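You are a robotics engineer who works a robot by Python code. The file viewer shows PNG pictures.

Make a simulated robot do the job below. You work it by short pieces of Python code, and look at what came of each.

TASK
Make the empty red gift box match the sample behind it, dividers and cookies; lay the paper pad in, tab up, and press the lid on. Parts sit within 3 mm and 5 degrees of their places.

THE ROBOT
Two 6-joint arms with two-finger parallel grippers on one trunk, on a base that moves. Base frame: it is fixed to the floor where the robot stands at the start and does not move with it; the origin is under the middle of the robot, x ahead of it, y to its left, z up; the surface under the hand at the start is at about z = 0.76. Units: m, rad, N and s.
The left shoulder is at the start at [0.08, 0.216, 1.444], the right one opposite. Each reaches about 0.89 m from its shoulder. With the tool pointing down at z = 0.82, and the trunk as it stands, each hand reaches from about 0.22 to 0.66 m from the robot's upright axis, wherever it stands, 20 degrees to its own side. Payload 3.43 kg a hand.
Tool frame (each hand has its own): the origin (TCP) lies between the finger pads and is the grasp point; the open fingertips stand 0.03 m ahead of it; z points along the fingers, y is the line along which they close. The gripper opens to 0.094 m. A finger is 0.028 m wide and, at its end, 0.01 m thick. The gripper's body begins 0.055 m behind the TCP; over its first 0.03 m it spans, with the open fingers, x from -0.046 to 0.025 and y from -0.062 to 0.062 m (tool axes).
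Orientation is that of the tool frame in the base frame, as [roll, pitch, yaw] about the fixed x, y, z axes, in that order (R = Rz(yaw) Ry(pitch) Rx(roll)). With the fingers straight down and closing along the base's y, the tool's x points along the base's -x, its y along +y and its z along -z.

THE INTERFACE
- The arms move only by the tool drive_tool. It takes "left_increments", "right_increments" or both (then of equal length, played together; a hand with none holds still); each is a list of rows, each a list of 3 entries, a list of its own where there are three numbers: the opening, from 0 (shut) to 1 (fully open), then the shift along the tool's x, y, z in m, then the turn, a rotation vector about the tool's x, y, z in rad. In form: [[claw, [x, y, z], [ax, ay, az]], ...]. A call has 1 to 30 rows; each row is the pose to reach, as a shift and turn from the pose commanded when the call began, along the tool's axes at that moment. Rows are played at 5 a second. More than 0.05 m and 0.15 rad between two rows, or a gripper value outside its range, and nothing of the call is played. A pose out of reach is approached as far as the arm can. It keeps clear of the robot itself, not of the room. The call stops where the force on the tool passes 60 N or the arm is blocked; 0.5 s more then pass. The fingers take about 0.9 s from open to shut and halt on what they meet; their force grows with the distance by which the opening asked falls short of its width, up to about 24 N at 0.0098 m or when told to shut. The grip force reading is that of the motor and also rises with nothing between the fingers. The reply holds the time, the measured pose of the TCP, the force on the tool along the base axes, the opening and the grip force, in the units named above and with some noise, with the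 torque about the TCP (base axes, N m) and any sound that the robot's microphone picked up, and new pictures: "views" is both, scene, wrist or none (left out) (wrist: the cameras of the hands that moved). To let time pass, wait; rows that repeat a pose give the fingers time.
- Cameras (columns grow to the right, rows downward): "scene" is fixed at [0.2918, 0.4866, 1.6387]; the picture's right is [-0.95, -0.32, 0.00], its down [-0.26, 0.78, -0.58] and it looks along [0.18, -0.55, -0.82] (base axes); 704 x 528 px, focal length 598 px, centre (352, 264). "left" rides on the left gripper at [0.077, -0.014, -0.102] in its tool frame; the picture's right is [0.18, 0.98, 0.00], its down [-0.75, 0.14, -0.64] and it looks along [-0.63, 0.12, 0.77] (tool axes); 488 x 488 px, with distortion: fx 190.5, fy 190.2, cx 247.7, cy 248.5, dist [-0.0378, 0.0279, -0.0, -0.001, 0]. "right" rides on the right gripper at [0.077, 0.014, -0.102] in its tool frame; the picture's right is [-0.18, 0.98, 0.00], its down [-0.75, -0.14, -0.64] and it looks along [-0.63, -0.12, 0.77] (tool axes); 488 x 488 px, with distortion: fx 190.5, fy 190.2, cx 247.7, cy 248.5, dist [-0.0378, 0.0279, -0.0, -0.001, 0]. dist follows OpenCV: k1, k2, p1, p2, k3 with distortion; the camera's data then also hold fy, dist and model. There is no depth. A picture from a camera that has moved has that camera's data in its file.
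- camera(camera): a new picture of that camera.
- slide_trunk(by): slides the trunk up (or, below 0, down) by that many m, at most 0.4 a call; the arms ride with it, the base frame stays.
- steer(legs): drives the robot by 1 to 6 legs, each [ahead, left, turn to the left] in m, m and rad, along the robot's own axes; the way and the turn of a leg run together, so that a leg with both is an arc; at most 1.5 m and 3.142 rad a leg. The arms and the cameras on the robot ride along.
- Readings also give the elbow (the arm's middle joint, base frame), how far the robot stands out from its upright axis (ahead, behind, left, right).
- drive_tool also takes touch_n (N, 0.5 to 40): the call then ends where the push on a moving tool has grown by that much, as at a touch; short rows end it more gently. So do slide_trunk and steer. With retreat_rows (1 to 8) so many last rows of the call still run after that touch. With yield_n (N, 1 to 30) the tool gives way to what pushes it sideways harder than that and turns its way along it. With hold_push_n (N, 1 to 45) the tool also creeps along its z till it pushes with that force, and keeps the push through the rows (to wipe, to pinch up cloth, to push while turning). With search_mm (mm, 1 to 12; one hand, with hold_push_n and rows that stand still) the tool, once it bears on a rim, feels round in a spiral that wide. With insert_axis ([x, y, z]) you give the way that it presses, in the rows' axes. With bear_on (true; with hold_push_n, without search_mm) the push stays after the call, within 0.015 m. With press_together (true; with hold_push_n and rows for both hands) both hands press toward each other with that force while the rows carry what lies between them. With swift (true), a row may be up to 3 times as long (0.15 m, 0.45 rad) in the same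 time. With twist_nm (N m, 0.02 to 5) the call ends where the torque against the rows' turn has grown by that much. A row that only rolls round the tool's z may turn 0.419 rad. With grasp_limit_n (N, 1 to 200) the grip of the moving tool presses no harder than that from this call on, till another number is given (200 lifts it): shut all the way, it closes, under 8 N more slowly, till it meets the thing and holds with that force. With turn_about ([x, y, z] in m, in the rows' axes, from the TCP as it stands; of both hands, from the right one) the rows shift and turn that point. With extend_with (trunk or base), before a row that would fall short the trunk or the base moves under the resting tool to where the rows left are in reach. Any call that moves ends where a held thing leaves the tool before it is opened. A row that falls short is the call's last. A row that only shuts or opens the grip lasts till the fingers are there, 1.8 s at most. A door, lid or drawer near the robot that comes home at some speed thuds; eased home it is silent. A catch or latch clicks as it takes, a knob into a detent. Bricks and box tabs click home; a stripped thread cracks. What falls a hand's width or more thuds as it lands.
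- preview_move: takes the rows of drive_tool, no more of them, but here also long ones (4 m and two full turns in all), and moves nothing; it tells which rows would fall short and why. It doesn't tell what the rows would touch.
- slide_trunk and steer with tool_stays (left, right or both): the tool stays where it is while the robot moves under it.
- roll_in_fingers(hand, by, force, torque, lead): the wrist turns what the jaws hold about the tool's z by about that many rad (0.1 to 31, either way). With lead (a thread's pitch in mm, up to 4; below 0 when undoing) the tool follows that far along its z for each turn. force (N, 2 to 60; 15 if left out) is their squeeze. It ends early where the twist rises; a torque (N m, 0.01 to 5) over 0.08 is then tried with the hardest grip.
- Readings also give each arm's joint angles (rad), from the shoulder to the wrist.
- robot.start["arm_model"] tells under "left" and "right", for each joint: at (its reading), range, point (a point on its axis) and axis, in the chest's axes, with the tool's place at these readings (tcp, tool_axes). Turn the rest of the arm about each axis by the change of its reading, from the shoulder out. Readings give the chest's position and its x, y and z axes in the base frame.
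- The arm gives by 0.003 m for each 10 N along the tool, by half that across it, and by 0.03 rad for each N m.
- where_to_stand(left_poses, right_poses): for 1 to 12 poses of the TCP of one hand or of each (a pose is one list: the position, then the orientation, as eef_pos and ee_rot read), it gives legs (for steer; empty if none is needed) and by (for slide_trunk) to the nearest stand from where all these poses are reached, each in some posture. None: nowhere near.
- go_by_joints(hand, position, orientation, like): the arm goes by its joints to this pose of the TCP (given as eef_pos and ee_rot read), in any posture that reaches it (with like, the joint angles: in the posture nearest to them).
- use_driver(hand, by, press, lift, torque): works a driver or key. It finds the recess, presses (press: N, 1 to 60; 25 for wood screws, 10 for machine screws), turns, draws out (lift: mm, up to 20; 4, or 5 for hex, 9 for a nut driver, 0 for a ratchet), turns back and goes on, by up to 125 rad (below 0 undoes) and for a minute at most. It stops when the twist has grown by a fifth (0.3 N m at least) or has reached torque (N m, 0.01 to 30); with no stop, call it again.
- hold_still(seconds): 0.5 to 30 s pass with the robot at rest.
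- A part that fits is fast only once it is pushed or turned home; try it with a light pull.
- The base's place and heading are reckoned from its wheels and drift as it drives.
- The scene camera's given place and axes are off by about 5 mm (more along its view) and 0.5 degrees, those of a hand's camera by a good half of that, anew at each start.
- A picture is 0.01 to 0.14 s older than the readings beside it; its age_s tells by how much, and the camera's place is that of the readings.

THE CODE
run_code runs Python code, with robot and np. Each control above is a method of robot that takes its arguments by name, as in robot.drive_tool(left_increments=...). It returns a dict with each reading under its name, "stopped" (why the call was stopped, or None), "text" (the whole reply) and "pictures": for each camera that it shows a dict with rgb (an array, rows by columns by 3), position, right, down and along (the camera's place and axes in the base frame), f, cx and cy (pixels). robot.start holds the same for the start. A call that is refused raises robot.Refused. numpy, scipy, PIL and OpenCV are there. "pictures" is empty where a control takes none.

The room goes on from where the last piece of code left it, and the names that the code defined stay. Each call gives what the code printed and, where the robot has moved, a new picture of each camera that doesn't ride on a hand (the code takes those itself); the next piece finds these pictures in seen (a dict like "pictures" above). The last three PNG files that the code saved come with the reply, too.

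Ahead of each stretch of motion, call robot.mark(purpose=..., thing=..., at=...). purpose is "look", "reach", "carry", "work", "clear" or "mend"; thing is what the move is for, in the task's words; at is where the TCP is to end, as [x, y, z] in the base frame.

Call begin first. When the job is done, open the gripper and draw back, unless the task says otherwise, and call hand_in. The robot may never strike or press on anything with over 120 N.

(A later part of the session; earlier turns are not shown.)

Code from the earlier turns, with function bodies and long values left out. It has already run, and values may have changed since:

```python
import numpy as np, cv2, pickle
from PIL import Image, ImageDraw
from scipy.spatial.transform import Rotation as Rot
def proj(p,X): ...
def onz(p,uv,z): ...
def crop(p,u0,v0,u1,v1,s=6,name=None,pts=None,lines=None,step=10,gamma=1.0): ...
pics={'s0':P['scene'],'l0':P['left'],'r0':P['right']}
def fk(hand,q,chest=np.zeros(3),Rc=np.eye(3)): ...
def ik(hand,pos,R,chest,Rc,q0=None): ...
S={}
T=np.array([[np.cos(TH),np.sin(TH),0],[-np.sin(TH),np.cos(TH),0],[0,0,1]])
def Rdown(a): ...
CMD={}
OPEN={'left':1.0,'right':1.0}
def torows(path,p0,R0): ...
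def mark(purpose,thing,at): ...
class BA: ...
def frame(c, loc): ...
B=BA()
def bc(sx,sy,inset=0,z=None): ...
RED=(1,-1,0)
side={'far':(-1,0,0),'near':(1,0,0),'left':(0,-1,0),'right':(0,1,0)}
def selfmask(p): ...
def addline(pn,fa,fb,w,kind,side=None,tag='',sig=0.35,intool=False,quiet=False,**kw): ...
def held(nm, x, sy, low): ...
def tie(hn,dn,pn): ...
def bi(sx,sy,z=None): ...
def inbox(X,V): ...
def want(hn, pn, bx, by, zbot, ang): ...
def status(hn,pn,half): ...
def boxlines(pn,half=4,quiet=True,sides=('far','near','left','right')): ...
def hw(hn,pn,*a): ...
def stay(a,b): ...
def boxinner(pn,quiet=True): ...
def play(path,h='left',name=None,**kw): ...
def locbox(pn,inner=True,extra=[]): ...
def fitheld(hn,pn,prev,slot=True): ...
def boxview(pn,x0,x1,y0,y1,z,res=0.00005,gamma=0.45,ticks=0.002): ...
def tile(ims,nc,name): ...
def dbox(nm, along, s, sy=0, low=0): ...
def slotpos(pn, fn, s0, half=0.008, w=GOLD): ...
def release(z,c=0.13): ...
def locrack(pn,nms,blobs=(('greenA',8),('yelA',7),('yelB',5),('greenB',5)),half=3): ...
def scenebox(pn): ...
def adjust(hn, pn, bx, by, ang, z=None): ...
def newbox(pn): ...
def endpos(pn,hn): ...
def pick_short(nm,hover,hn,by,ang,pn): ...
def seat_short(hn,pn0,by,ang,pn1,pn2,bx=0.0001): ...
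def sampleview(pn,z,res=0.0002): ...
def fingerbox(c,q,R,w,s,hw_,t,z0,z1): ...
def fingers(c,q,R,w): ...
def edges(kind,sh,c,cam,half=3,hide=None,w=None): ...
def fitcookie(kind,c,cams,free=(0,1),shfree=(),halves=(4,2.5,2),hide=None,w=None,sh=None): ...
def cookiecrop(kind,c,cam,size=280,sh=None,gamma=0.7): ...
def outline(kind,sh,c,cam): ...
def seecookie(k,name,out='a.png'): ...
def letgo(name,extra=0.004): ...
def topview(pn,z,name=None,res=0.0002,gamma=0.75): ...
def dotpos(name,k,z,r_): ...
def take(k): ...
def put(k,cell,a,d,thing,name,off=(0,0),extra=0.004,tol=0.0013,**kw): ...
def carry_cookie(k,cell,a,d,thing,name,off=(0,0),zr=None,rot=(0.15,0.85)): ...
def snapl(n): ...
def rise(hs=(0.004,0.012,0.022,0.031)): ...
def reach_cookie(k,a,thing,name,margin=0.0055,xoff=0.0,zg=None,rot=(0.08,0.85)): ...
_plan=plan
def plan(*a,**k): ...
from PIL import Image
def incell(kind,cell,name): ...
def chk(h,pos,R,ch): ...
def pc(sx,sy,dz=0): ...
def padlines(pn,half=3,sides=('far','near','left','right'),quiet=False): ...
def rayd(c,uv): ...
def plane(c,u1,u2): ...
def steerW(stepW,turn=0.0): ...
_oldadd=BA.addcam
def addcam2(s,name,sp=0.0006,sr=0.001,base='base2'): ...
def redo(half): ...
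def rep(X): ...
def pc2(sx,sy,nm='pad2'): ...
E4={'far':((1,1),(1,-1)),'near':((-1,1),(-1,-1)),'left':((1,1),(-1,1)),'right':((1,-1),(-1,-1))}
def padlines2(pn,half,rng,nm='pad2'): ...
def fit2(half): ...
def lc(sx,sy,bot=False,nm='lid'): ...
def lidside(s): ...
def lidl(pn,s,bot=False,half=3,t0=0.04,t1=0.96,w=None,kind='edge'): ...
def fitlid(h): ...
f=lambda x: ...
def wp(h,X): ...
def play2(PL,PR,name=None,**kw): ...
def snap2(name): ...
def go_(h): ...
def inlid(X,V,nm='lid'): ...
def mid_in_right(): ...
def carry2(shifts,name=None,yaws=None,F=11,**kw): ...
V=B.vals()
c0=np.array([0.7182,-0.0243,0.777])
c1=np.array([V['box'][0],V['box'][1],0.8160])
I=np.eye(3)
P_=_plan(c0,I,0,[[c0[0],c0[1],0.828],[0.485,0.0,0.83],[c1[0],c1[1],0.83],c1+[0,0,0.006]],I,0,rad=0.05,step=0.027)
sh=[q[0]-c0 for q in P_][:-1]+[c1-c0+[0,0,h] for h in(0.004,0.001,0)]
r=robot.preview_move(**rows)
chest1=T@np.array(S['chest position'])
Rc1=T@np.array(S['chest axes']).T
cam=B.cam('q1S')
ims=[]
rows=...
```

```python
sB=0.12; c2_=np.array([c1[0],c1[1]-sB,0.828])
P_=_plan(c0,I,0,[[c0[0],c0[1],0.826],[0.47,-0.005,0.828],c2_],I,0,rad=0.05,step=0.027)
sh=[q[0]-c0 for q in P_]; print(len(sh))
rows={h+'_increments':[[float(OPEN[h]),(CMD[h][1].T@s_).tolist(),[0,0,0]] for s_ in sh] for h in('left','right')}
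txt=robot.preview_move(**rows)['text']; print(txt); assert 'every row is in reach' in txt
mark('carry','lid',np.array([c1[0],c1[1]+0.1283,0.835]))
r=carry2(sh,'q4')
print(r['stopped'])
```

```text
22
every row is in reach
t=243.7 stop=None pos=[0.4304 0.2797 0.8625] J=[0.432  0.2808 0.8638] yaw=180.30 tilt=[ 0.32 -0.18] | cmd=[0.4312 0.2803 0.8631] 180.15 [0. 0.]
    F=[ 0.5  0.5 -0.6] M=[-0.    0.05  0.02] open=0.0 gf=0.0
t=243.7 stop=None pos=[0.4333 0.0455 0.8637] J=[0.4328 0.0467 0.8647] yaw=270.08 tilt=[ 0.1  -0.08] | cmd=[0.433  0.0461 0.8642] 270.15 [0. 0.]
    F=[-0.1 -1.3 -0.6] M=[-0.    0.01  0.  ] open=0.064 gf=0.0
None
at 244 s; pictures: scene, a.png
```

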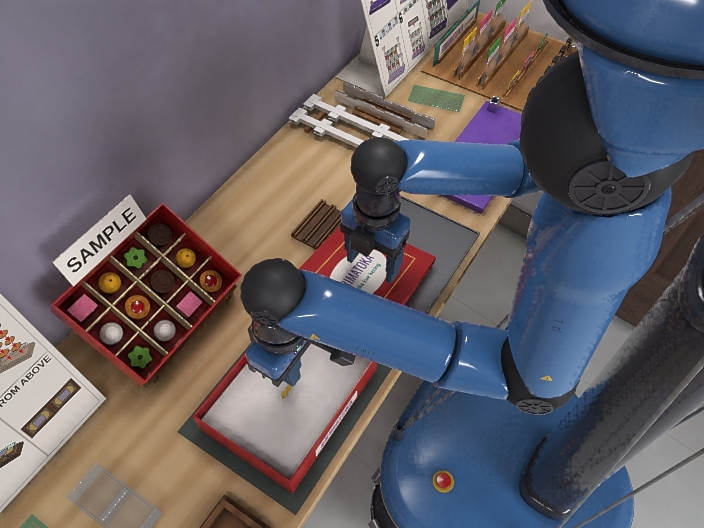

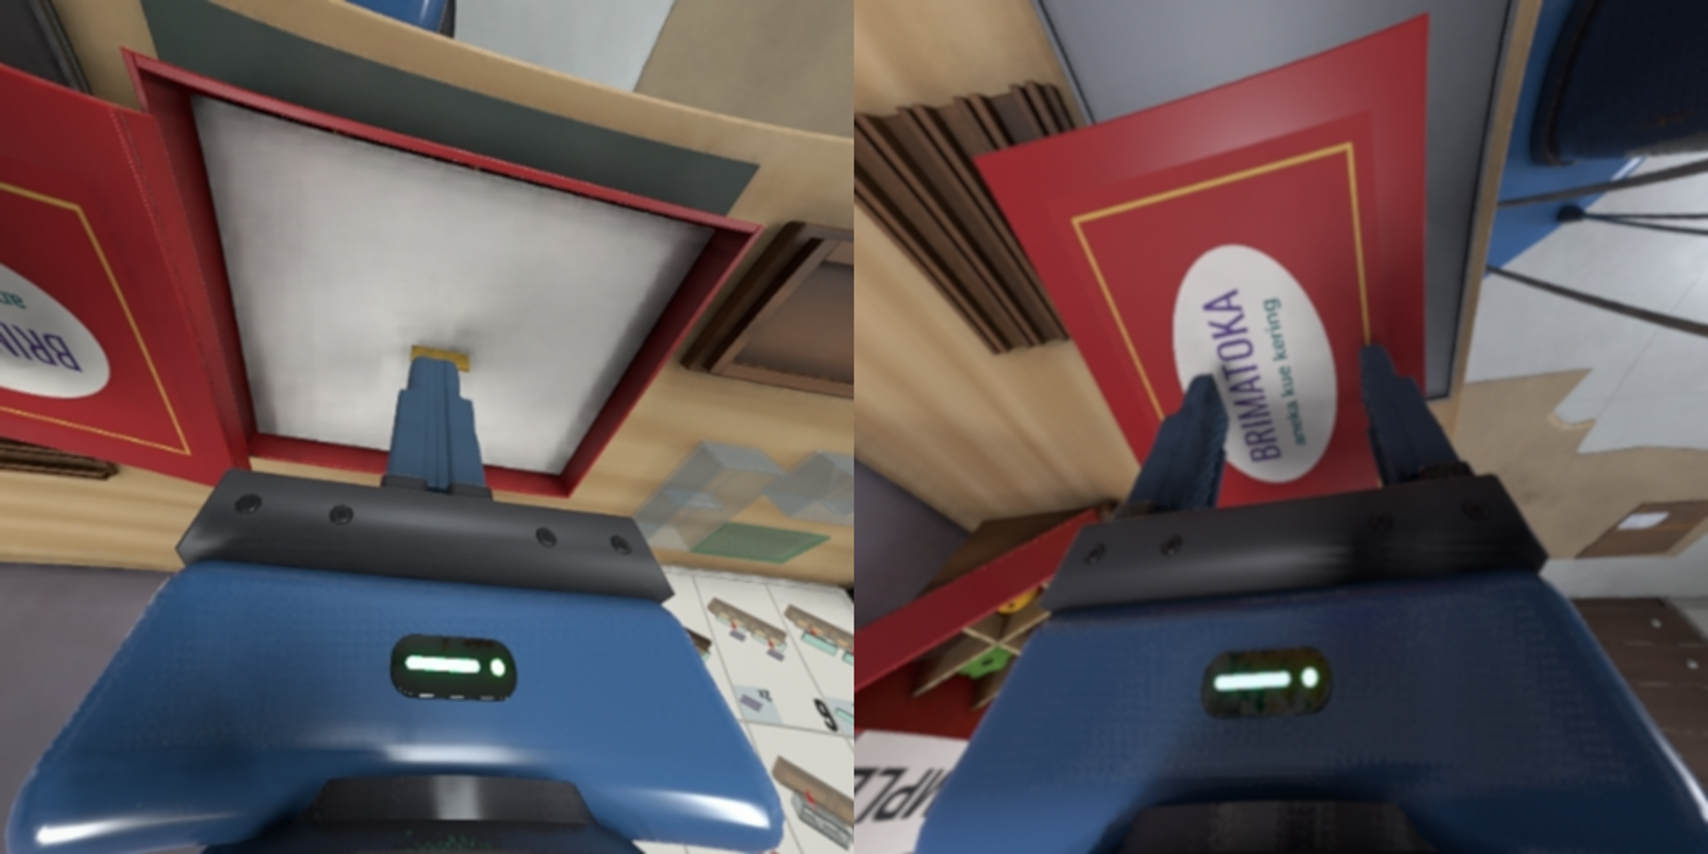

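```python
print(r['text'])
crop(pics['q4S'],260,180,480,400,5,'a.png')
crop(pics['q4L'],0,0,250,320,4,'b.png',gamma=0.7)
crop(pics['q4R'],30,0,400,320,3,'c.png',gamma=0.7)
```

```text
time: 243.7
left_eef_pos: [0.4853, 0.1673, 0.8625]
left_ee_rot: [-3.139, 0.004, 2.902]
left_wrist_force: [0.6, 0.4, -0.6]
left_ft_torque: [0.01, 0.05, 0.02]
left_opening: 0.0
left_gripper_force: 0.0
left_joint angles: [0.37, -0.223, 0.0, 2.121, 0.005, -1.894, -0.356]
left_elbow: [0.1769, 0.1312, 1.0043]
right_eef_pos: [0.4314, -0.0607, 0.8637]
right_ee_rot: [-3.139, -0.002, -1.813]
right_wrist_force: [-0.4, -1.2, -0.6]
right_ft_torque: [0.0, 0.01, 0.0]
right_opening: 0.064
right_gripper_force: 0.0
right_joint angles: [-0.859, 0.105, 0.0, 1.78, -0.002, -1.885, -0.721]
right_elbow: [0.1707, -0.2385, 1.0035]
left joints allow a turn about the tool's z of: [2.618, -3.316]
right joints allow a turn about the tool's z of: [3.665, -2.269]
trunk travel left (down, up): [-0.695, 0.145]
robot x, y, heading: [0.0859, -0.0492, -0.253]
stands out: [0.388, 0.4, 0.367, 0.359]
chest position: [0.0886, -0.0519, 1.3631]
chest axes: [[0.9685, -0.2489, -0.0001], [0.2489, 0.9685, -0.0001], [0.0001, 0.0001, 1.0]]
at 244 s; pictures: a.png, b.png, c.png
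```

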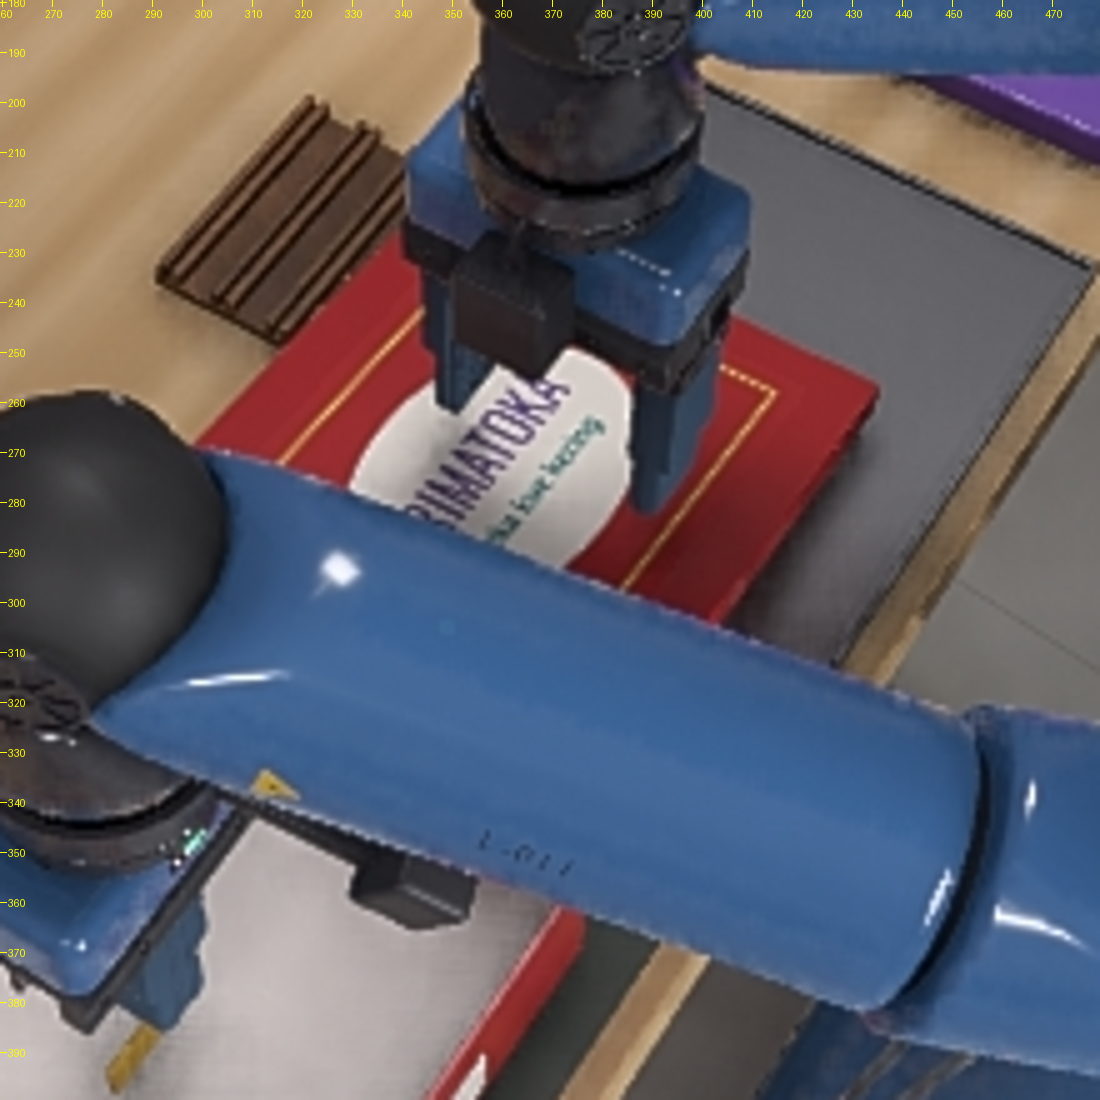

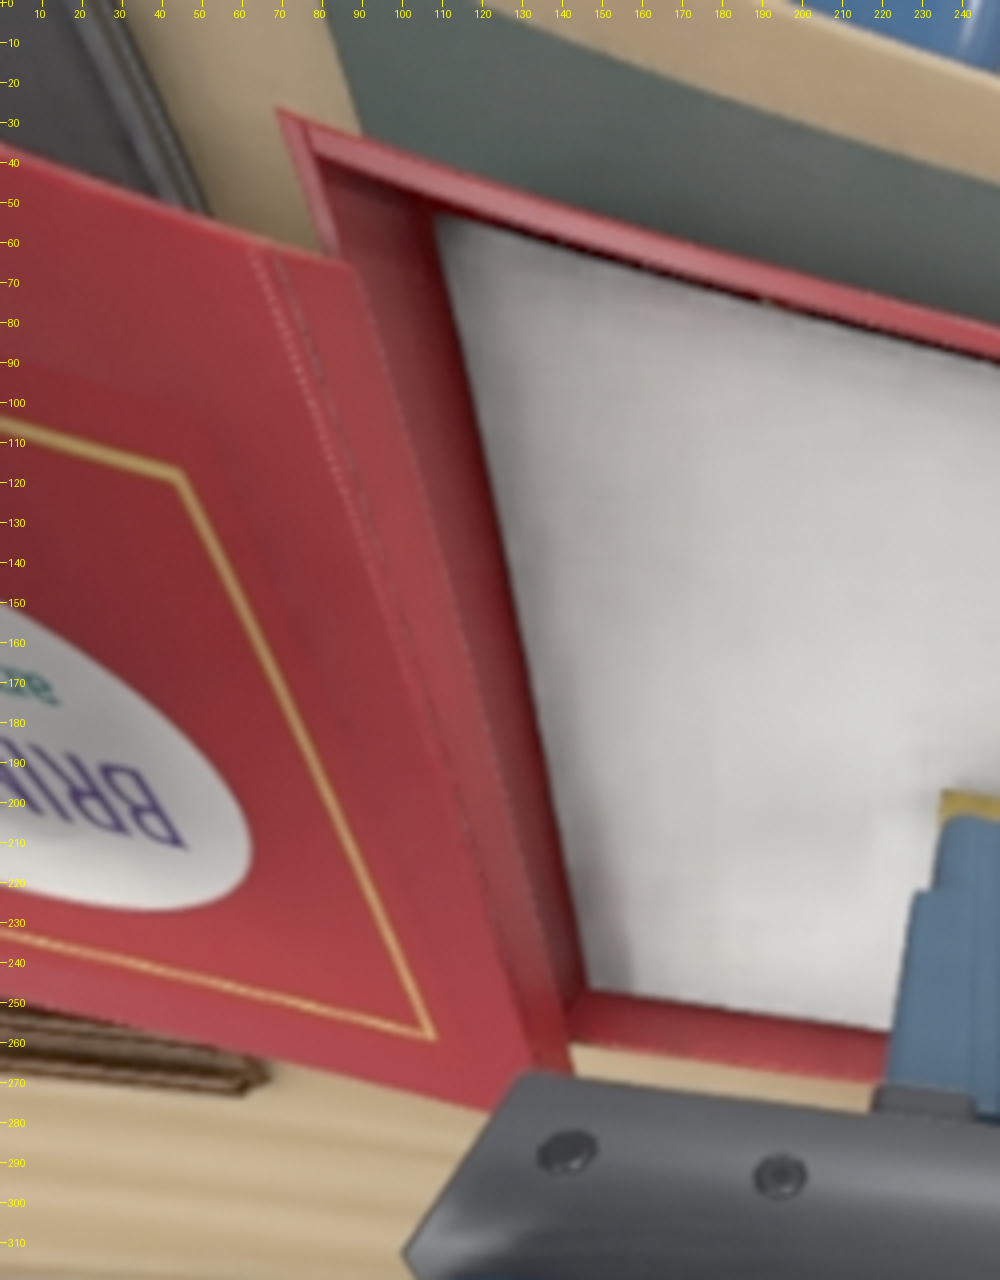

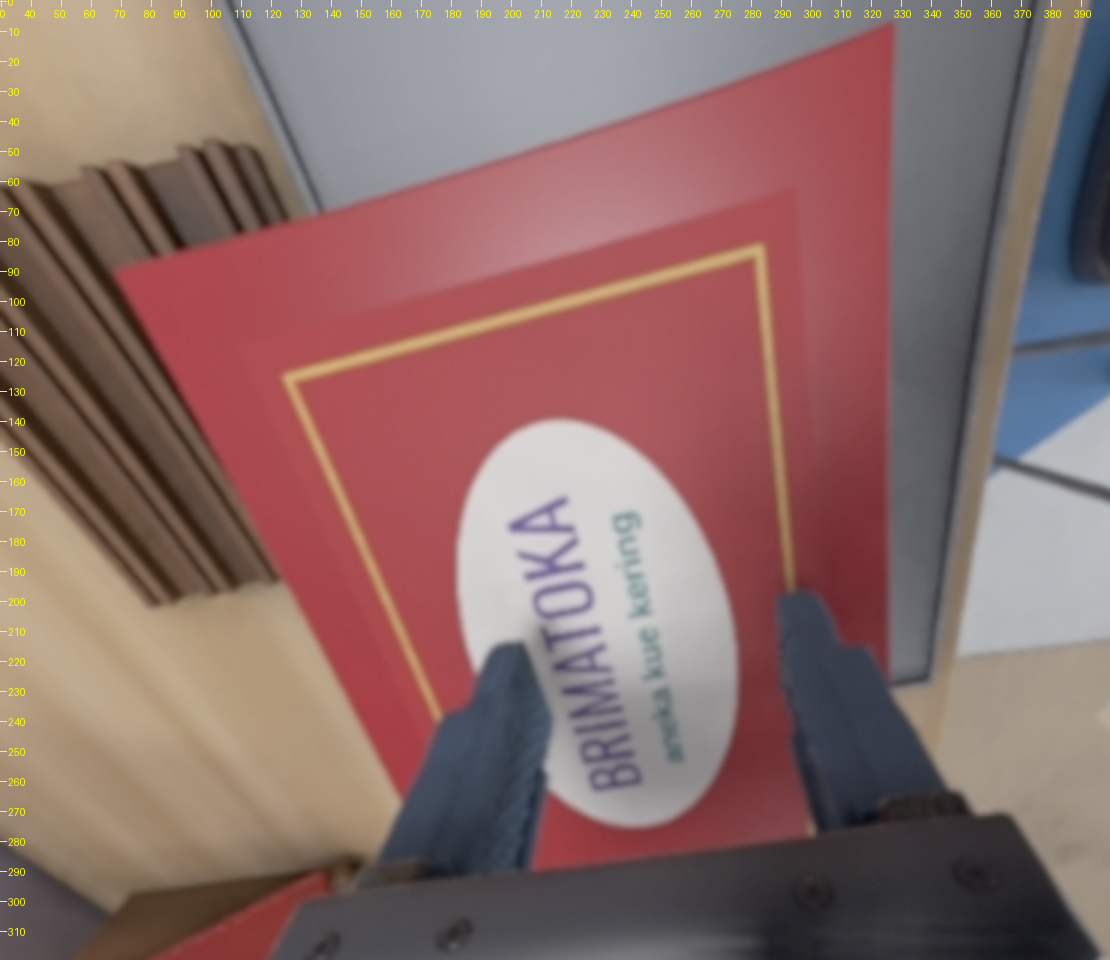

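```python
V=B.vals()
# gold frame size from the earlier pictures
for n,uvs in(('s25',[(208.7,210),(267.3,152.8),(316.5,176.2),(260,237.5)]),('q1L',[(193,126.3),(191.7,271.6)])):
    for uv in uvs: print(n,(inlid(onz(B.cam(n),np.array(uv,float),V['ldim'][2]),V)*1000).round(1))
B.add('gold',[0.0635,0.0905],[0.003,0.003]); B.add('lh',[0.0135],[0.001])
def gc(sx,sy): return lambda V:frame(V['lid'],[sx*V['gold'][0],sy*V['gold'][1],V['ldim'][2]])
GW=(0.0,1.0,-0.2)
B.obs=[]
for it in range(2):
    B.obs=[]
    for n,sd,h in(('s25',('far','near','left','right'),2.5),('q1L',('far','near','left'),7)):
        for s in sd: addline(n,gc(*E4[s][0]),gc(*E4[s][1]),GW,'ridge',tag='gold'+s,half=h,n=30,sig=0.25)
    for s in('near','left','far'): addline('q1L',lc(*E4[s][0]),lc(*E4[s][1]),(0.5,-0.8,0.1),'edge',half=3,n=40,sig=0.3,t0=0.01,t1=0.99,tag=s)
    lidl('s25','far',half=1.5);lidl('s25','right',half=1.5);lidl('s25','left',True,half=1.5);lidl('s25','near',True,half=1.5,t1=0.3);lidl('s25','near',True,half=1.5,t0=0.75)
    B.solve(['gold','d_q1L','lid','ldim'])
B.show('gold','lid','ldim','d_q1L')
```

```text
s25 [ 61.9  91.1 771.5]
s25 [ 61.4 -91.1 771.5]
s25 [-59.8 -92.1 771.5]
s25 [-59.7  90.6 771.5]
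q1L [-59.7  90.6 771.5]
q1L [ 60.3  90.3 771.5]
s25 goldfar 30 1.09 0.09
s25 goldnear 30 -1.45 0.08
s25 goldleft 30 0.06 0.05
s25 goldright 30 -0.62 0.05
q1L goldfar 17 1.32 0.06
q1L goldleft 30 0.18 0.05
q1L left 15 0.05 0.11
q1L far 16 -0.03 0.13
s25 lidfar 30 0.25 0.08
s25 lidright 30 0.00 0.08
s25 lidleftb 30 -0.03 0.09
s25 lidnearb 30 0.03 0.05
s25 lidnearb 30 -0.03 0.06
s25 goldfar 30 0.05 0.09
s25 goldnear 30 -0.11 0.08
s25 goldleft 30 0.08 0.04
s25 goldright 30 -0.15 0.05
q1L goldfar 17 -0.07 0.09
q1L goldnear 14 -4.53 0.36
q1L goldleft 30 -0.08 0.08
q1L left 15 0.09 0.11
q1L far 16 0.07 0.15
s25 lidfar 30 -0.01 0.06
s25 lidright 30 0.24 0.08
s25 lidleftb 30 -0.22 0.10
s25 lidnearb 30 0.09 0.03
s25 lidnearb 30 0.03 0.06
gold [60.5 90.9] +- [0.2 0.2]
lid [718.5 -23.3   1.9] +- [0.3 0.3 1.3]
ldim [ 89.2 117.9 772.3] +- [0.3 0.2 0.5]
d_q1L [-1.9 -0.7 -0.3 -0.1 -0.3 -0.4] +- [0.2 0.2 0.4 1.  1.  0.9]
at 244 s; pictures: none, as the robot has not moved
```

```python
for n in('q4L','q4R','q4S'): B.addcam(n)
def LR(P): return Rot.from_euler('xyz',P[3:6]).as_matrix()
def lp(nm,x,y,z=0.0): return lambda V:V[nm][:3]+LR(V[nm])@np.array([x(V) if callable(x) else x,y(V) if callable(y) else y,z(V) if callable(z) else z])
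def lo(nm,sx,sy,bot=False): return lambda V:V[nm][:3]+LR(V[nm])@np.array([sx*V['ldim'][0],sy*V['ldim'][1],-(V['ldim'][2]-V['zt'][0]) if bot else 0])
def lg(nm,sx,sy): return lambda V:V[nm][:3]+LR(V[nm])@np.array([sx*V['gold'][0],sy*V['gold'][1],0])
B.add('F',[0.465,0.055,0.80,0.2,0,0],[0.05,0.05,0.03,0.2,0.2,0.2])
B.obs=[]
for n,f,uv in(('q4R',lo('F',1,-1),(67.5,89.5)),('q4R',lo('F',-1,-1),(328,7)),('q4R',lg('F',1,-1),(125.5,125.5)),('q4R',lg('F',-1,-1),(282.7,82.3)),
              ('q4L',lg('F',-1,1),(44.2,118)),('q4L',lg('F',1,1),(107.7,258.5)),('q4L',lo('F',-1,1),(62,60.5)),('q4L',lo('F',-1,1,True),(88.3,66)),
              ('q4S',lo('F',-1,-1),(435.3,256.5)),('q4S',lg('F',-1,-1),(414,258))):
    B.pt(n,f,uv,1.0)
B.par['mount_right']['s']=np.array([0.004]*3+[0.006]*3) if 's' in B.par['mount_right'] else None
print(B.par['mount_right'])
B.solve(['F','mount_right']); B.show('F','mount_right')
V=B.vals(); print(np.degrees(V['F'][3:]))
for sx in(1,-1):
    for sy in(1,-1): print(sx,sy,lo('F',sx,sy)(V).round(4),lo('F',sx,sy,True)(V).round(4))
```

```text
{'v': array([ 0.0001,  0.0006,  0.0001, -0.0006, -0.0007, -0.001 ]), 'm': array([0., 0., 0., 0., 0., 0.]), 's': array([0.004, 0.004, 0.004, 0.006, 0.006, 0.006]), 'sd': array([0.0015, 0.0014, 0.0014, 0.0032, 0.0034, 0.0027])}
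  res q4R  2 mean 0.81 rms 1.27 [-0.2  1.8]
F [451.9  59.5 807.6 171.1   5.7  22.7] +- [ 0.7  1.1  1.5  7.8 10.1  4.1]
mount_right [ 1.2  1.2  1.4 -1.5  0.9 -0.7] +- [1.5 1.7 2.  5.6 5.8 4.1]
[9.8036 0.3283 1.302 ]
1 1 [0.5386 0.1777 0.8272] [0.5384 0.1801 0.813 ]
1 -1 [ 0.5436 -0.0547  0.787 ] [ 0.5435 -0.0522  0.7728]
-1 1 [0.3601 0.1736 0.8282] [0.36   0.1761 0.814 ]
-1 -1 [ 0.3652 -0.0587  0.788 ] [ 0.3651 -0.0563  0.7739]
at 244 s; pictures: none, as the robot has not moved
```

```python
def fl(n,f,s,w,kind,h,t0=0.03,t1=0.97,bot=None,nm='F',sig=0.3,sd=None,quiet=False):
    a,b=E4[s]; k=() if bot is None else (bot,)
    return addline(n,f(nm,*a,*k),f(nm,*b,*k),w,kind,side=sd,tag=f.__name__+s+('b' if bot else ''),half=h,n=30,t0=t0,t1=t1,sig=sig,quiet=quiet)
EW=(0.5,-0.8,0.1)
B.par['box']['m']=B.par['box']['v'].copy(); box_before=B.par['box']['v'].copy()
def fitF(h):
    B.obs=[]; U={}
    U['q4R']=[fl('q4R',lg,'right',GW,'ridge',h),fl('q4R',lg,'far',GW,'ridge',h,0.5),fl('q4R',lg,'near',GW,'ridge',h,0.52),fl('q4R',lo,'right',EW,'edge',h),fl('q4R',lo,'far',EW,'edge',h,0.3),fl('q4R',lo,'near',EW,'edge',h,0.45)]
    U['q4L']=[fl('q4L',lg,'left',GW,'ridge',h),fl('q4L',lg,'near',GW,'ridge',h+2,0.01,0.3),fl('q4L',lg,'far',GW,'ridge',h),fl('q4L',lo,'far',EW,'edge',h,0.05),fl('q4L',lo,'near',EW,'edge',h+2,0.01,0.3)]
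    U['q4S']=[fl('q4S',lg,'near',GW,'ridge',2,0.65),fl('q4S',lg,'far',GW,'ridge',2,0.35,0.7),fl('q4S',lo,'far',EW,'edge',2,0.35,0.78),fl('q4S',lo,'right',EW,'edge',2,0.7),fl('q4S',lg,'right',GW,'ridge',2,0.85)]
    boxlines('q4L',half=h,sides=('far','near','left'),quiet=False)
    addline('q4L',bc(-1,-1),bc(1,-1),RED,'up',side['right'],'rimright',half=h,n=12,t0=0.005,t1=0.09)
    for sd,zz,a,b in(('far',None,0.03,0.4),('left','zt',0.05,0.95),('near','zt',0.03,0.75)):
        P0,P1=E4[sd]; addline('q4S',bc(*P0,0,zz),bc(*P1,0,zz),RED,'up',side[sd],'rim'+sd,half=2.5,sig=0.25,t0=a,t1=b)
    B.solve(['F','mount_right','d_q4L','d_q4R','box']); return U
fitF(4); print(); U=fitF(2.5); B.show('F','mount_right','d_q4L','d_q4R','box'); print(box_before)
V=B.vals(); print(np.degrees(V['F'][3:]))
for sx in(1,-1):
    for sy in(1,-1): print(sx,sy,lo('F',sx,sy)(V).round(4),lo('F',sx,sy,True)(V).round(4))
cam=B.cam('q4L')
ex=[proj(cam,lo('F',sx,1,b)(V)) for sx in(1,-1) for b in(0,1)]+[proj(cam,frame(V['box'],[x,-y,0.8104])) for x in np.linspace(-0.086,0.086,12) for y in(0.1142,0.1115)]
crop(pics['q4L'],0,0,250,320,4,'b.png',gamma=0.7,pts=list(np.vstack(U['q4L']))+ex)
```

```text
q4R lgright 30 -0.97 0.21
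q4R lgfar 30 0.09 0.19
q4R lgnear 27 0.37 0.08
q4R loright 30 -0.04 0.20
q4R lofar 26 0.19 0.76
q4R lonear 30 0.18 0.24
q4L lgleft 30 -0.21 0.04
q4L lgnear 11 -0.79 0.05
q4L lgfar 18 -0.16 0.09
q4L lofar 14 0.34 0.24
q4L lonear 10 1.85 0.28
q4S lgnear 30 0.17 0.04
q4S lgfar 30 -0.15 0.06
q4S lofar 27 0.03 0.12
q4S loright 30 -0.02 0.08
q4S lgright 30 -0.58 0.04
q4L rimfar 7 0.30 0.13
q4L rimnear 30 1.02 0.71
q4L rimleft 29 -0.55 0.14
q4L rimright 9 -0.27 0.21
q4S rimfar 20 -0.22 0.05
q4S rimleft 20 0.11 0.06
q4S rimnear 20 0.31 0.43
  res q4R lgright 30 mean -0.69 rms 0.70 
  res q4R lofar 26 mean -0.08 rms 0.63 
  res q4L lgleft 30 mean -0.03 rms 0.65 
  res q4L lgnear 11 mean -0.70 rms 0.70 
  res q4S rimnear 20 mean 0.45 rms 0.67 

q4R lgright 30 -0.69 0.10
q4R lgfar 30 -0.15 0.12
q4R lgnear 27 0.14 0.06
q4R loright 30 0.43 0.16
q4R lofar 26 -0.07 0.62
q4R lonear 30 -0.01 0.26
q4L lgleft 30 -0.03 0.66
q4L lgnear 10 -0.70 0.06
q4L lgfar 18 0.08 0.07
q4L lofar 14 0.20 0.42
q4L lonear 9 0.37 0.28
q4S lgnear 30 0.23 0.05
q4S lgfar 30 -0.30 0.08
q4S lofar 27 -0.18 0.14
q4S loright 30 0.28 0.11
q4S lgright 30 -0.33 0.04
q4L rimfar 7 -0.03 0.10
q4L rimnear 30 0.07 0.25
q4L rimleft 29 -0.08 0.13
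q4L rimright 9 0.10 0.11
q4S rimfar 20 -0.13 0.06
q4S rimleft 20 0.02 0.09
q4S rimnear 20 0.45 0.48
  res q4R lgright 30 mean -0.70 rms 0.71 
  res q4R lofar 26 mean -0.08 rms 0.61 
  res q4L lgleft 30 mean -0.03 rms 0.62 
  res q4L lgnear 10 mean -0.74 rms 0.74 
  res q4S rimnear 20 mean 0.43 rms 0.65 
F [451.2  60.6 809.3 171.7  15.2  27.1] +- [0.2 0.4 0.5 1.9 3.  2. ]
mount_right [  0.6  -0.1  -0.6 -11.2  -3.   -3. ] +- [1.  0.9 0.9 4.  3.6 2.3]
d_q4L [-0.2 -0.2 -0.1 -0.8 -1.1 -0.5] +- [0.2 0.2 0.1 0.9 0.9 0.9]
d_q4R [ 0.  -0.   0.   0.1  0.3  0.1] +- [0.6 0.6 0.6 1.  1.  1. ]
box [433.  284.5   1.3] +- [0.1 0.2 1.2]
[ 0.4328  0.2844 -0.0009]
[9.836  0.8729 1.5509]
1 1 [0.5375 0.1792 0.8281] [0.5372 0.1817 0.814 ]
1 -1 [ 0.5432 -0.0531  0.7878] [ 0.5429 -0.0507  0.7737]
-1 1 [0.3591 0.1744 0.8308] [0.3589 0.1768 0.8167]
-1 -1 [ 0.3648 -0.0579  0.7906] [ 0.3645 -0.0555  0.7764]
at 244 s; pictures: b.png
```

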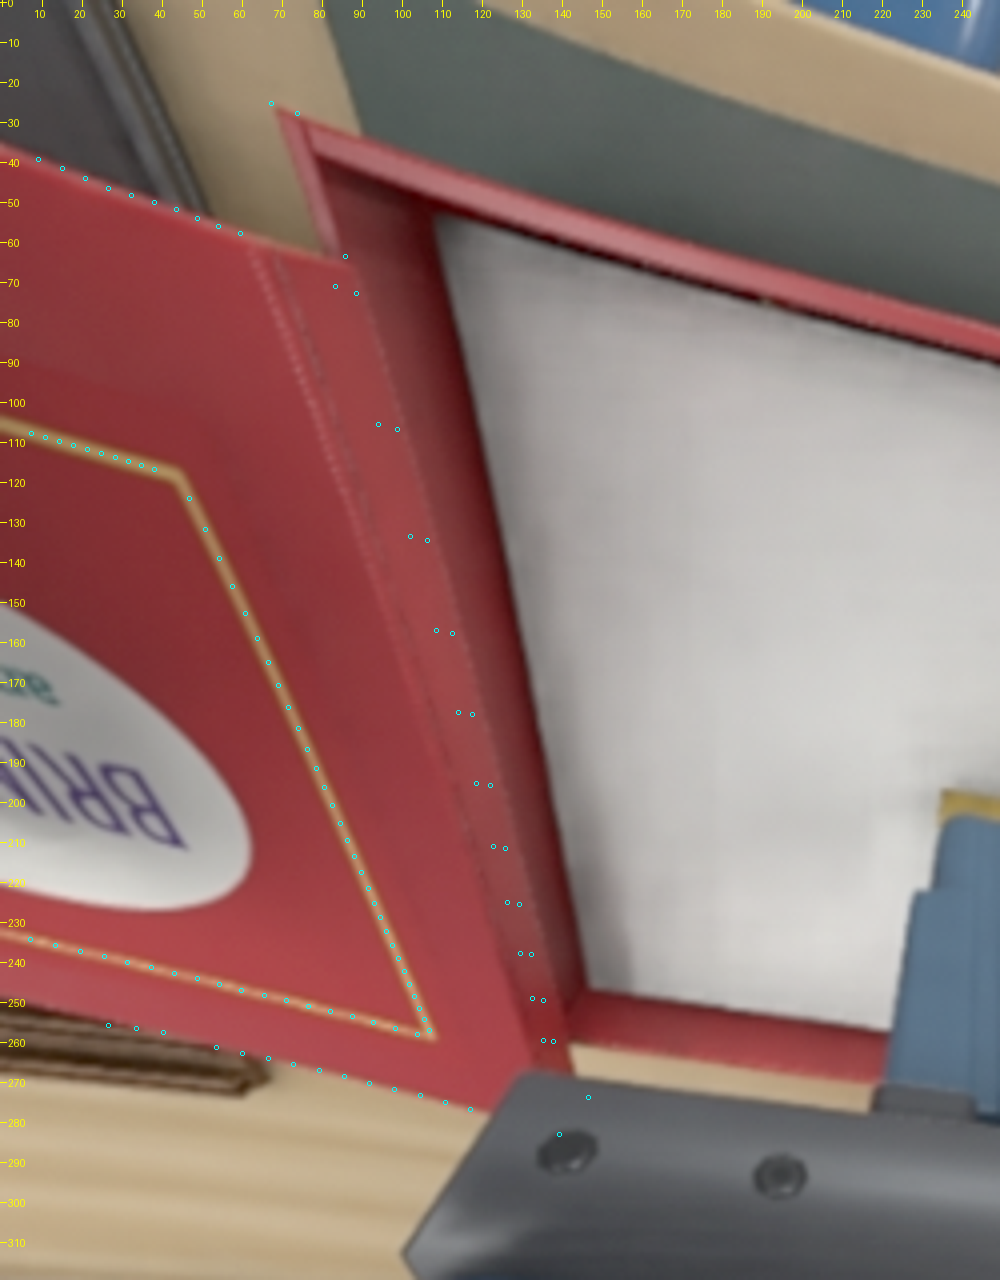

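```python
_b=BA.addcam
B.cams.pop('r21',None); _oldadd(B,'r21',0.0006,0.001,None); B.addcam('r22')
for n in('r21','r22'): pics[n]['mask']=np.zeros((488,488),np.uint8)
def rmask(n):
    m=np.zeros((488,488),np.uint8); cv2.fillPoly(m,[np.array([[0,488],[0,470],[100,345],[125,295],[372,266],[402,325],[488,440],[488,488]])],1)
    w=pics[n]['open']; tc=B.cam(n,None,True)
    for s in(-1,1):
        X=np.array([[x,s*(w/2+y),z] for x in(-0.016,0.016) for y,z in((-0.002,0.033),(0.012,0.033),(0.018,0.010),(0.022,-0.05),(-0.002,-0.05))])
        cv2.fillConvexPoly(m,cv2.convexHull(proj(tc,X).round().astype(np.int32)),1)
    pics[n]['mask']=m
for n in('r21','r22','q1R','q4R'): rmask(n)
B.add('gsh',[0.0,0.0],[0.001,0.001])
def lg(nm,sx,sy): return lambda V:V[nm][:3]+LR(V[nm])@np.array([V['gsh'][0]+sx*V['gold'][0],V['gsh'][1]+sy*V['gold'][1],0.0002])
def gc(sx,sy): return lambda V:frame(V['lid'],[V['gsh'][0]+sx*V['gold'][0],V['gsh'][1]+sy*V['gold'][1],V['ldim'][2]+0.0002])
def allfit(h,quiet=True):
    B.obs=[]; U={}; q=dict(quiet=quiet)
    for n,sd,hh in(('s25',('far','near','left','right'),2),('q1L',('far','left'),h),('q1R',('right','far','near'),h)):
        for s in sd: addline(n,gc(*E4[s][0]),gc(*E4[s][1]),GW,'ridge',tag='gold'+s,half=hh,n=30,sig=0.25,**q)
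    addline('q1L',gc(-1,1),gc(-1,-1),GW,'ridge',tag='goldnear',half=h+3,n=30,sig=0.25,t0=0.01,t1=0.5,**q)
    for s in('left','far'): addline('q1L',lc(*E4[s][0]),lc(*E4[s][1]),EW,'edge',half=h,n=40,sig=0.3,t0=0.01,t1=0.99,tag=s,**q)
    addline('q1L',lc(-1,1),lc(-1,-1),RED,'edge',half=h+3,n=30,sig=0.3,t0=0.01,t1=0.25,tag='near',**q)
    for s,bt,a,b in(('far',0,.04,.96),('right',0,.04,.96),('left',1,.04,.96),('near',1,.04,.3),('near',1,.75,.96)):
        addline('s25',lc(*E4[s][0],bt),lc(*E4[s][1],bt),EW,'edge',half=1.5,n=30,sig=0.4,t0=a,t1=b,tag=s,**q)
    addline('q1R',lc(1,-1,True),lc(-1,-1,True),RED,'edge',half=h,n=30,sig=0.4,tag='rightb',**q)
    for n in('r21','r22'):
        padlines(n,h,sides=('far','right','near'),quiet=quiet)
    for n in('s21','p1','p2','p3'): padlines(n,3 if n!='s21' else 2,quiet=True)
    for n in('p1','p2','p3'):
        for s in('far','left'): addline(n,lc(*E4[s][0]),lc(*E4[s][1]),EW,'edge',half=3,n=30,sig=0.3,quiet=True,tag=s)
    U['q4R']=[fl('q4R',lg,'right',GW,'ridge',h,**q),fl('q4R',lg,'far',GW,'ridge',h,0.5,**q),fl('q4R',lg,'near',GW,'ridge',h,0.52,**q),fl('q4R',lo,'right',RED,'edge',h,**q),fl('q4R',lo,'far',RED,'edge',h,0.3,**q),fl('q4R',lo,'near',RED,'edge',h,0.45,**q)]
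    U['q4L']=[fl('q4L',lg,'left',GW,'ridge',h,**q),fl('q4L',lg,'near',GW,'ridge',h+2,0.01,0.3,**q),fl('q4L',lg,'far',GW,'ridge',h,**q),fl('q4L',lo,'far',RED,'edge',h,0.05,**q),fl('q4L',lo,'near',RED,'edge',h+2,0.01,0.3,**q)]
    U['q4S']=[fl('q4S',lg,'near',GW,'ridge',2,0.65,**q),fl('q4S',lg,'far',GW,'ridge',2,0.35,0.7,**q),fl('q4S',lo,'far',RED,'edge',2,0.35,0.78,**q),fl('q4S',lo,'right',RED,'edge',2,0.7,**q),fl('q4S',lg,'right',GW,'ridge',2,0.85,**q)]
    boxlines('q4L',half=h,sides=('far','near','left'))
    addline('q4L',bc(-1,-1),bc(1,-1),RED,'up',side['right'],'rimright',half=h,n=12,t0=0.005,t1=0.09,**q)
    for sd,zz,a,b in(('far',None,0.03,0.4),('left','zt',0.05,0.95),('near','zt',0.03,0.3)):
        P0,P1=E4[sd]; addline('q4S',bc(*P0,0,zz),bc(*P1,0,zz),RED,'up',side[sd],'rim'+sd,half=2.5,sig=0.25,t0=a,t1=b,**q)
    B.solve(['F','mount_right','d_q4L','d_q4R','box','gold','gsh','lid','ldim','d_q1L','d_q1R','d_r21','d_r22','d_p1','d_p2','d_p3','pad','zpad']); return U
allfit(5); print(); allfit(3); print(); U=allfit(2.5,False); B.show('F','mount_right','d_q4L','d_q4R','box','gold','gsh','lid','ldim','d_q1L','d_q1R','d_r21','d_r22')
V=B.vals(); print(np.degrees(V['F'][3:]))
for sx in(1,-1):
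    for sy in(1,-1): print(sx,sy,lo('F',sx,sy)(V).round(4),lo('F',sx,sy,True)(V).round(4))
cam=B.cam('q4L')
ex=[proj(cam,lo('F',sx,1,b)(V)) for sx in(1,-1) for b in(0,1)]
crop(pics['q4L'],0,0,250,320,3,'b.png',gamma=0.7,pts=list(np.vstack(U['q4L']))+ex)
crop(pics['q4R'],30,0,400,320,3,'c.png',gamma=0.7,pts=list(np.vstack(U['q4R'])))
```

```text
res q4L lgnear 10 mean -0.67 rms 0.67 

  res q4L lgnear 11 mean -0.65 rms 0.65 

s25 goldfar 30 0.11 0.08
s25 goldnear 30 0.10 0.08
s25 goldleft 30 0.04 0.05
s25 goldright 30 -0.06 0.05
q1L goldfar 17 -0.07 0.08
q1L goldleft 30 -0.03 0.05
q1R goldright 29 0.08 0.08
q1L goldnear 28 0.07 0.22
q1L left 15 0.07 0.09
q1L far 17 0.04 0.17
q1L near 30 -0.07 0.08
s25 far 30 0.23 0.07
s25 right 30 0.22 0.08
s25 left 30 -0.12 0.10
s25 near 30 0.03 0.05
s25 near 30 -0.03 0.06
q1R rightb 13 -0.19 0.25
r21 padfar 17 -0.20 0.06
r21 padright 23 -0.07 0.08
r21 padnear 8 0.14 0.15
r22 padfar 18 0.02 0.08
r22 padright 30 0.07 0.11
r22 padnear 4 -0.05 0.11
q4R lgright 30 -0.01 0.08
q4R lgfar 28 0.03 0.06
q4R lgnear 24 0.32 0.07
q4R loright 30 -0.01 0.14
q4R lofar 24 0.01 0.51
q4R lonear 29 -0.39 0.24
q4L lgleft 30 -0.01 0.16
q4L lgnear 11 -0.65 0.05
q4L lgfar 18 -0.02 0.09
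q4L lofar 18 0.17 0.20
q4L lonear 10 0.24 0.13
q4S lgnear 30 0.23 0.05
q4S lgfar 30 -0.01 0.08
q4S lofar 30 -0.04 0.11
q4S loright 30 0.10 0.07
q4S lgright 30 -0.10 0.00
q4L rimright 9 0.00 0.11
q4S rimfar 20 -0.01 0.05
q4S rimleft 20 -0.00 0.06
q4S rimnear 17 -0.08 0.04
  res q4L lgnear 11 mean -0.63 rms 0.63 
F [451.8  58.6 806.7 171.    3.2  25. ] +- [0.2 0.4 0.4 2.1 2.7 1.5]
mount_right [ 2.7 -0.2  2.3 -5.9 -1.2 -0.7] +- [0.6 0.7 0.6 2.3 2.7 1.6]
d_q4L [-0.1 -0.4 -0.2  0.2 -0.9 -1.5] +- [0.2 0.2 0.1 0.9 0.9 0.8]
d_q4R [-0.2  0.1  1.   0.4  0.5 -0.1] +- [0.4 0.5 0.5 1.  1.  1. ]
box [433.2 284.6   0.4] +- [0.1 0.2 1.1]
gold [60.7 91.2] +- [0.1 0.2]
gsh [ 0.4 -0.3] +- [0.1 0.1]
lid [718.8 -23.6   2.5] +- [0.2 0.2 0.8]
ldim [ 89.8 118.1 771.6] +- [0.1 0.2 0.3]
d_q1L [-1.5 -0.9 -0.3  0.4  0.4 -0.5] +- [0.2 0.2 0.3 0.9 1.  0.8]
d_q1R [ 0.  -0.2 -0.6 -0.1  0.1 -0.1] +- [0.6 0.5 0.5 1.  1.  1. ]
d_r21 [ 0.5  0.6 -0.1 -0.   0.2 -0.1] +- [0.4 0.4 0.5 1.  1.  1. ]
d_r22 [-0.5 -0.8 -0.4 -0.4  0.1  0.3] +- [0.4 0.4 0.5 1.  1.  1. ]
[9.7994 0.1821 1.4346]
1 1 [0.5387 0.1771 0.8265] [0.5386 0.1794 0.8131]
1 -1 [ 0.5444 -0.0555  0.7863] [ 0.5443 -0.0532  0.7729]
-1 1 [0.3591 0.1726 0.827 ] [0.359  0.1749 0.8136]
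-1 -1 [ 0.3648 -0.06    0.7869] [ 0.3647 -0.0577  0.7735]
at 244 s; pictures: b.png, c.png
```

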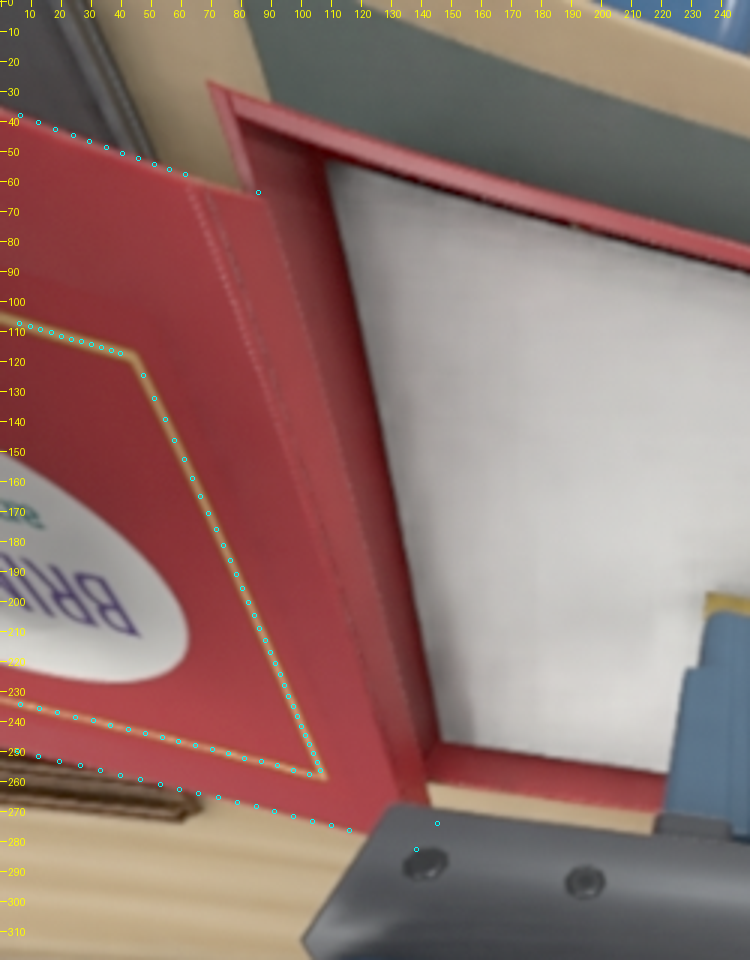

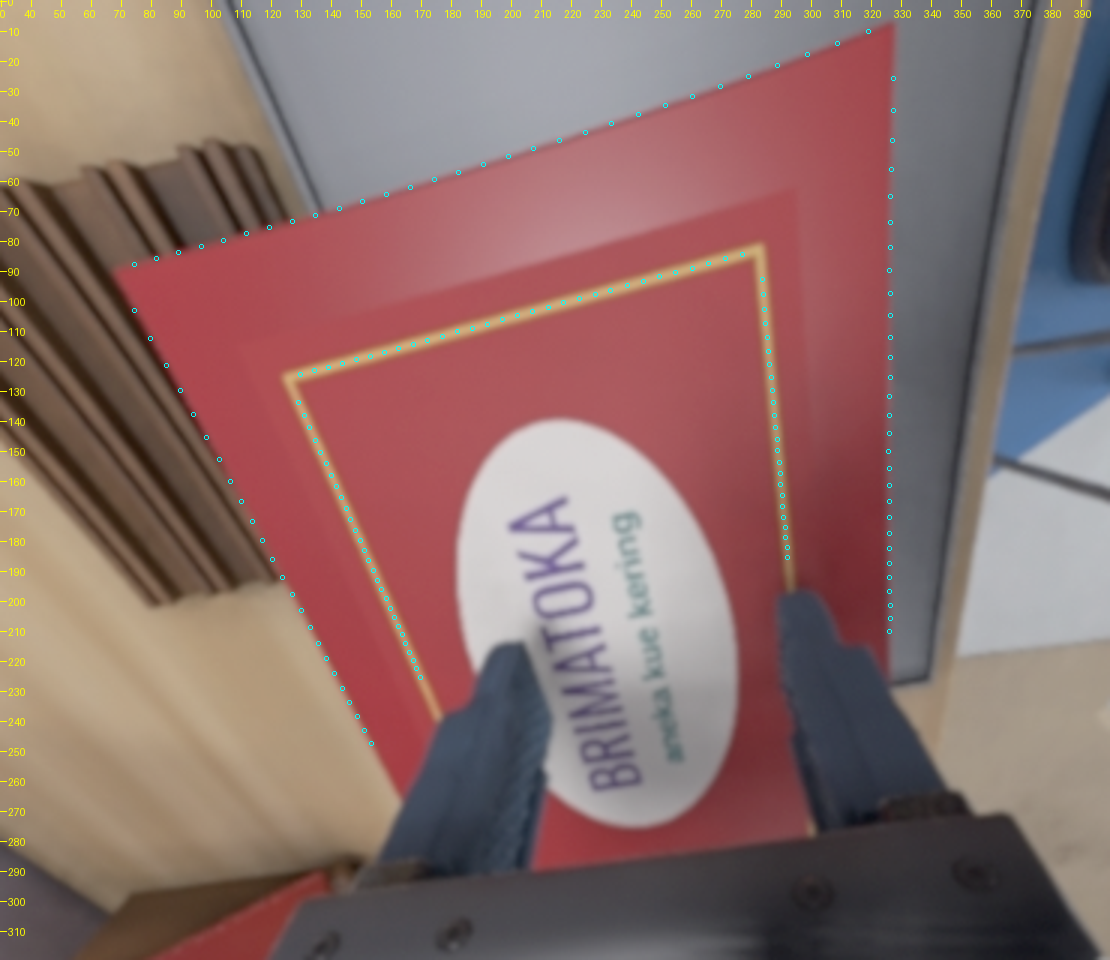

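```python
V=B.vals(); Fp=V['F'].copy(); RF=LR(Fp); hyL=0.118; b2=V['base2']
pre=np.radians(0.9)
RL2=RF@Rot.from_euler('x',-pre).as_matrix()@Rdown(180); RR2=RF@Rot.from_euler('x',pre).as_matrix()@Rdown(270)
print('tool z left (lid frame)',RF.T@RL2[:,2],'right',RF.T@RR2[:,2])
inF=lambda x,y,z:Fp[:3]+RF@np.array([x,y,z])-b2[:3]
tL=inF(0,hyL+0.0105+0.004,0.0175); tR=inF(0,-hyL-0.014-0.004,0.0175); print(tL,tR)
cR=0.056/0.094
pl,Rl=CMD['left']; pr,Rr=CMD['right']; n_=RF[:,2]
PR=_plan(pr,Rr,OPEN['right'],[[tR[0],tR[1]-0.014,0.856],tR+n_*0.012],RR2,cR,rad=0.03,step=0.025,rot=(0,0.7),grip=(0,0.5))[:-1]+[(tR+n_*h,RR2,cR) for h in(0.009,0.003,0)]
PL=_plan(pl,Rl,0.0,[tL+[0,0.025,0.004],tL],RL2,0.0,rad=0.02,step=0.012,rot=(0,0.7),nmin=len(PR))
print(len(PL),len(PR))
while len(PL)<len(PR): PL=[(pl,Rl,0.0)]+PL
while len(PR)<len(PL): PR=[(pr,Rr,OPEN['right'])]+PR
for a,b in zip(PL,PR):
    ta=RF.T@(a[0]+0.033*a[1][:,2]-Fp[:3]); tb=RF.T@(b[0]+0.033*b[1][:,2]-Fp[:3]); print(a[0].round(3),ta.round(3),'|',b[0].round(3),tb.round(3))
print(robot.preview_move(left_increments=torows(PL,*CMD['left']),right_increments=torows(PR,*CMD['right']))['text'])
```

```text
tool z left (lid frame) [-0.     -0.0157 -0.9999] right [-0.      0.0157 -0.9999]
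[0.4488 0.1857 0.8465] [ 0.4553 -0.0788  0.8008]
12 12
[0.432 0.279 0.863] [-0.015  0.221 -0.015] | [0.434 0.042 0.864] [-0.019 -0.012  0.027]
[0.433 0.273 0.862] [-0.014  0.216 -0.015] | [0.436 0.028 0.863] [-0.017 -0.025  0.028]
[0.435 0.265 0.86 ] [-0.012  0.208 -0.015] | [0.439 0.007 0.862] [-0.014 -0.045  0.03 ]
[0.438 0.254 0.858] [-0.009  0.198 -0.015] | [ 0.443 -0.016  0.861] [-0.011 -0.067  0.033]
[0.44  0.244 0.857] [-0.007  0.189 -0.015] | [ 0.447 -0.039  0.859] [-0.008 -0.088  0.035]
[0.443 0.233 0.855] [-0.004  0.179 -0.015] | [ 0.45  -0.061  0.858] [-0.005 -0.109  0.038]
[0.445 0.223 0.853] [-0.002  0.169 -0.016] | [ 0.454 -0.082  0.851] [-0.002 -0.131  0.034]
[0.447 0.212 0.851] [-0.001  0.159 -0.016] | [ 0.455 -0.086  0.83 ] [-0.    -0.138  0.015]
[0.448 0.202 0.849] [ 0.     0.148 -0.016] | [ 0.455 -0.082  0.817] [-0.    -0.136  0.001]
[0.449 0.193 0.848] [ 0.     0.139 -0.015] | [ 0.455 -0.08   0.81 ] [ 0.    -0.136 -0.006]
[0.449 0.187 0.847] [ 0.     0.133 -0.015] | [ 0.455 -0.079  0.804] [ 0.    -0.136 -0.012]
[0.449 0.186 0.846] [ 0.     0.132 -0.015] | [ 0.455 -0.079  0.801] [ 0.    -0.136 -0.015]
every row is in reach
at 244 s; pictures: scene
```

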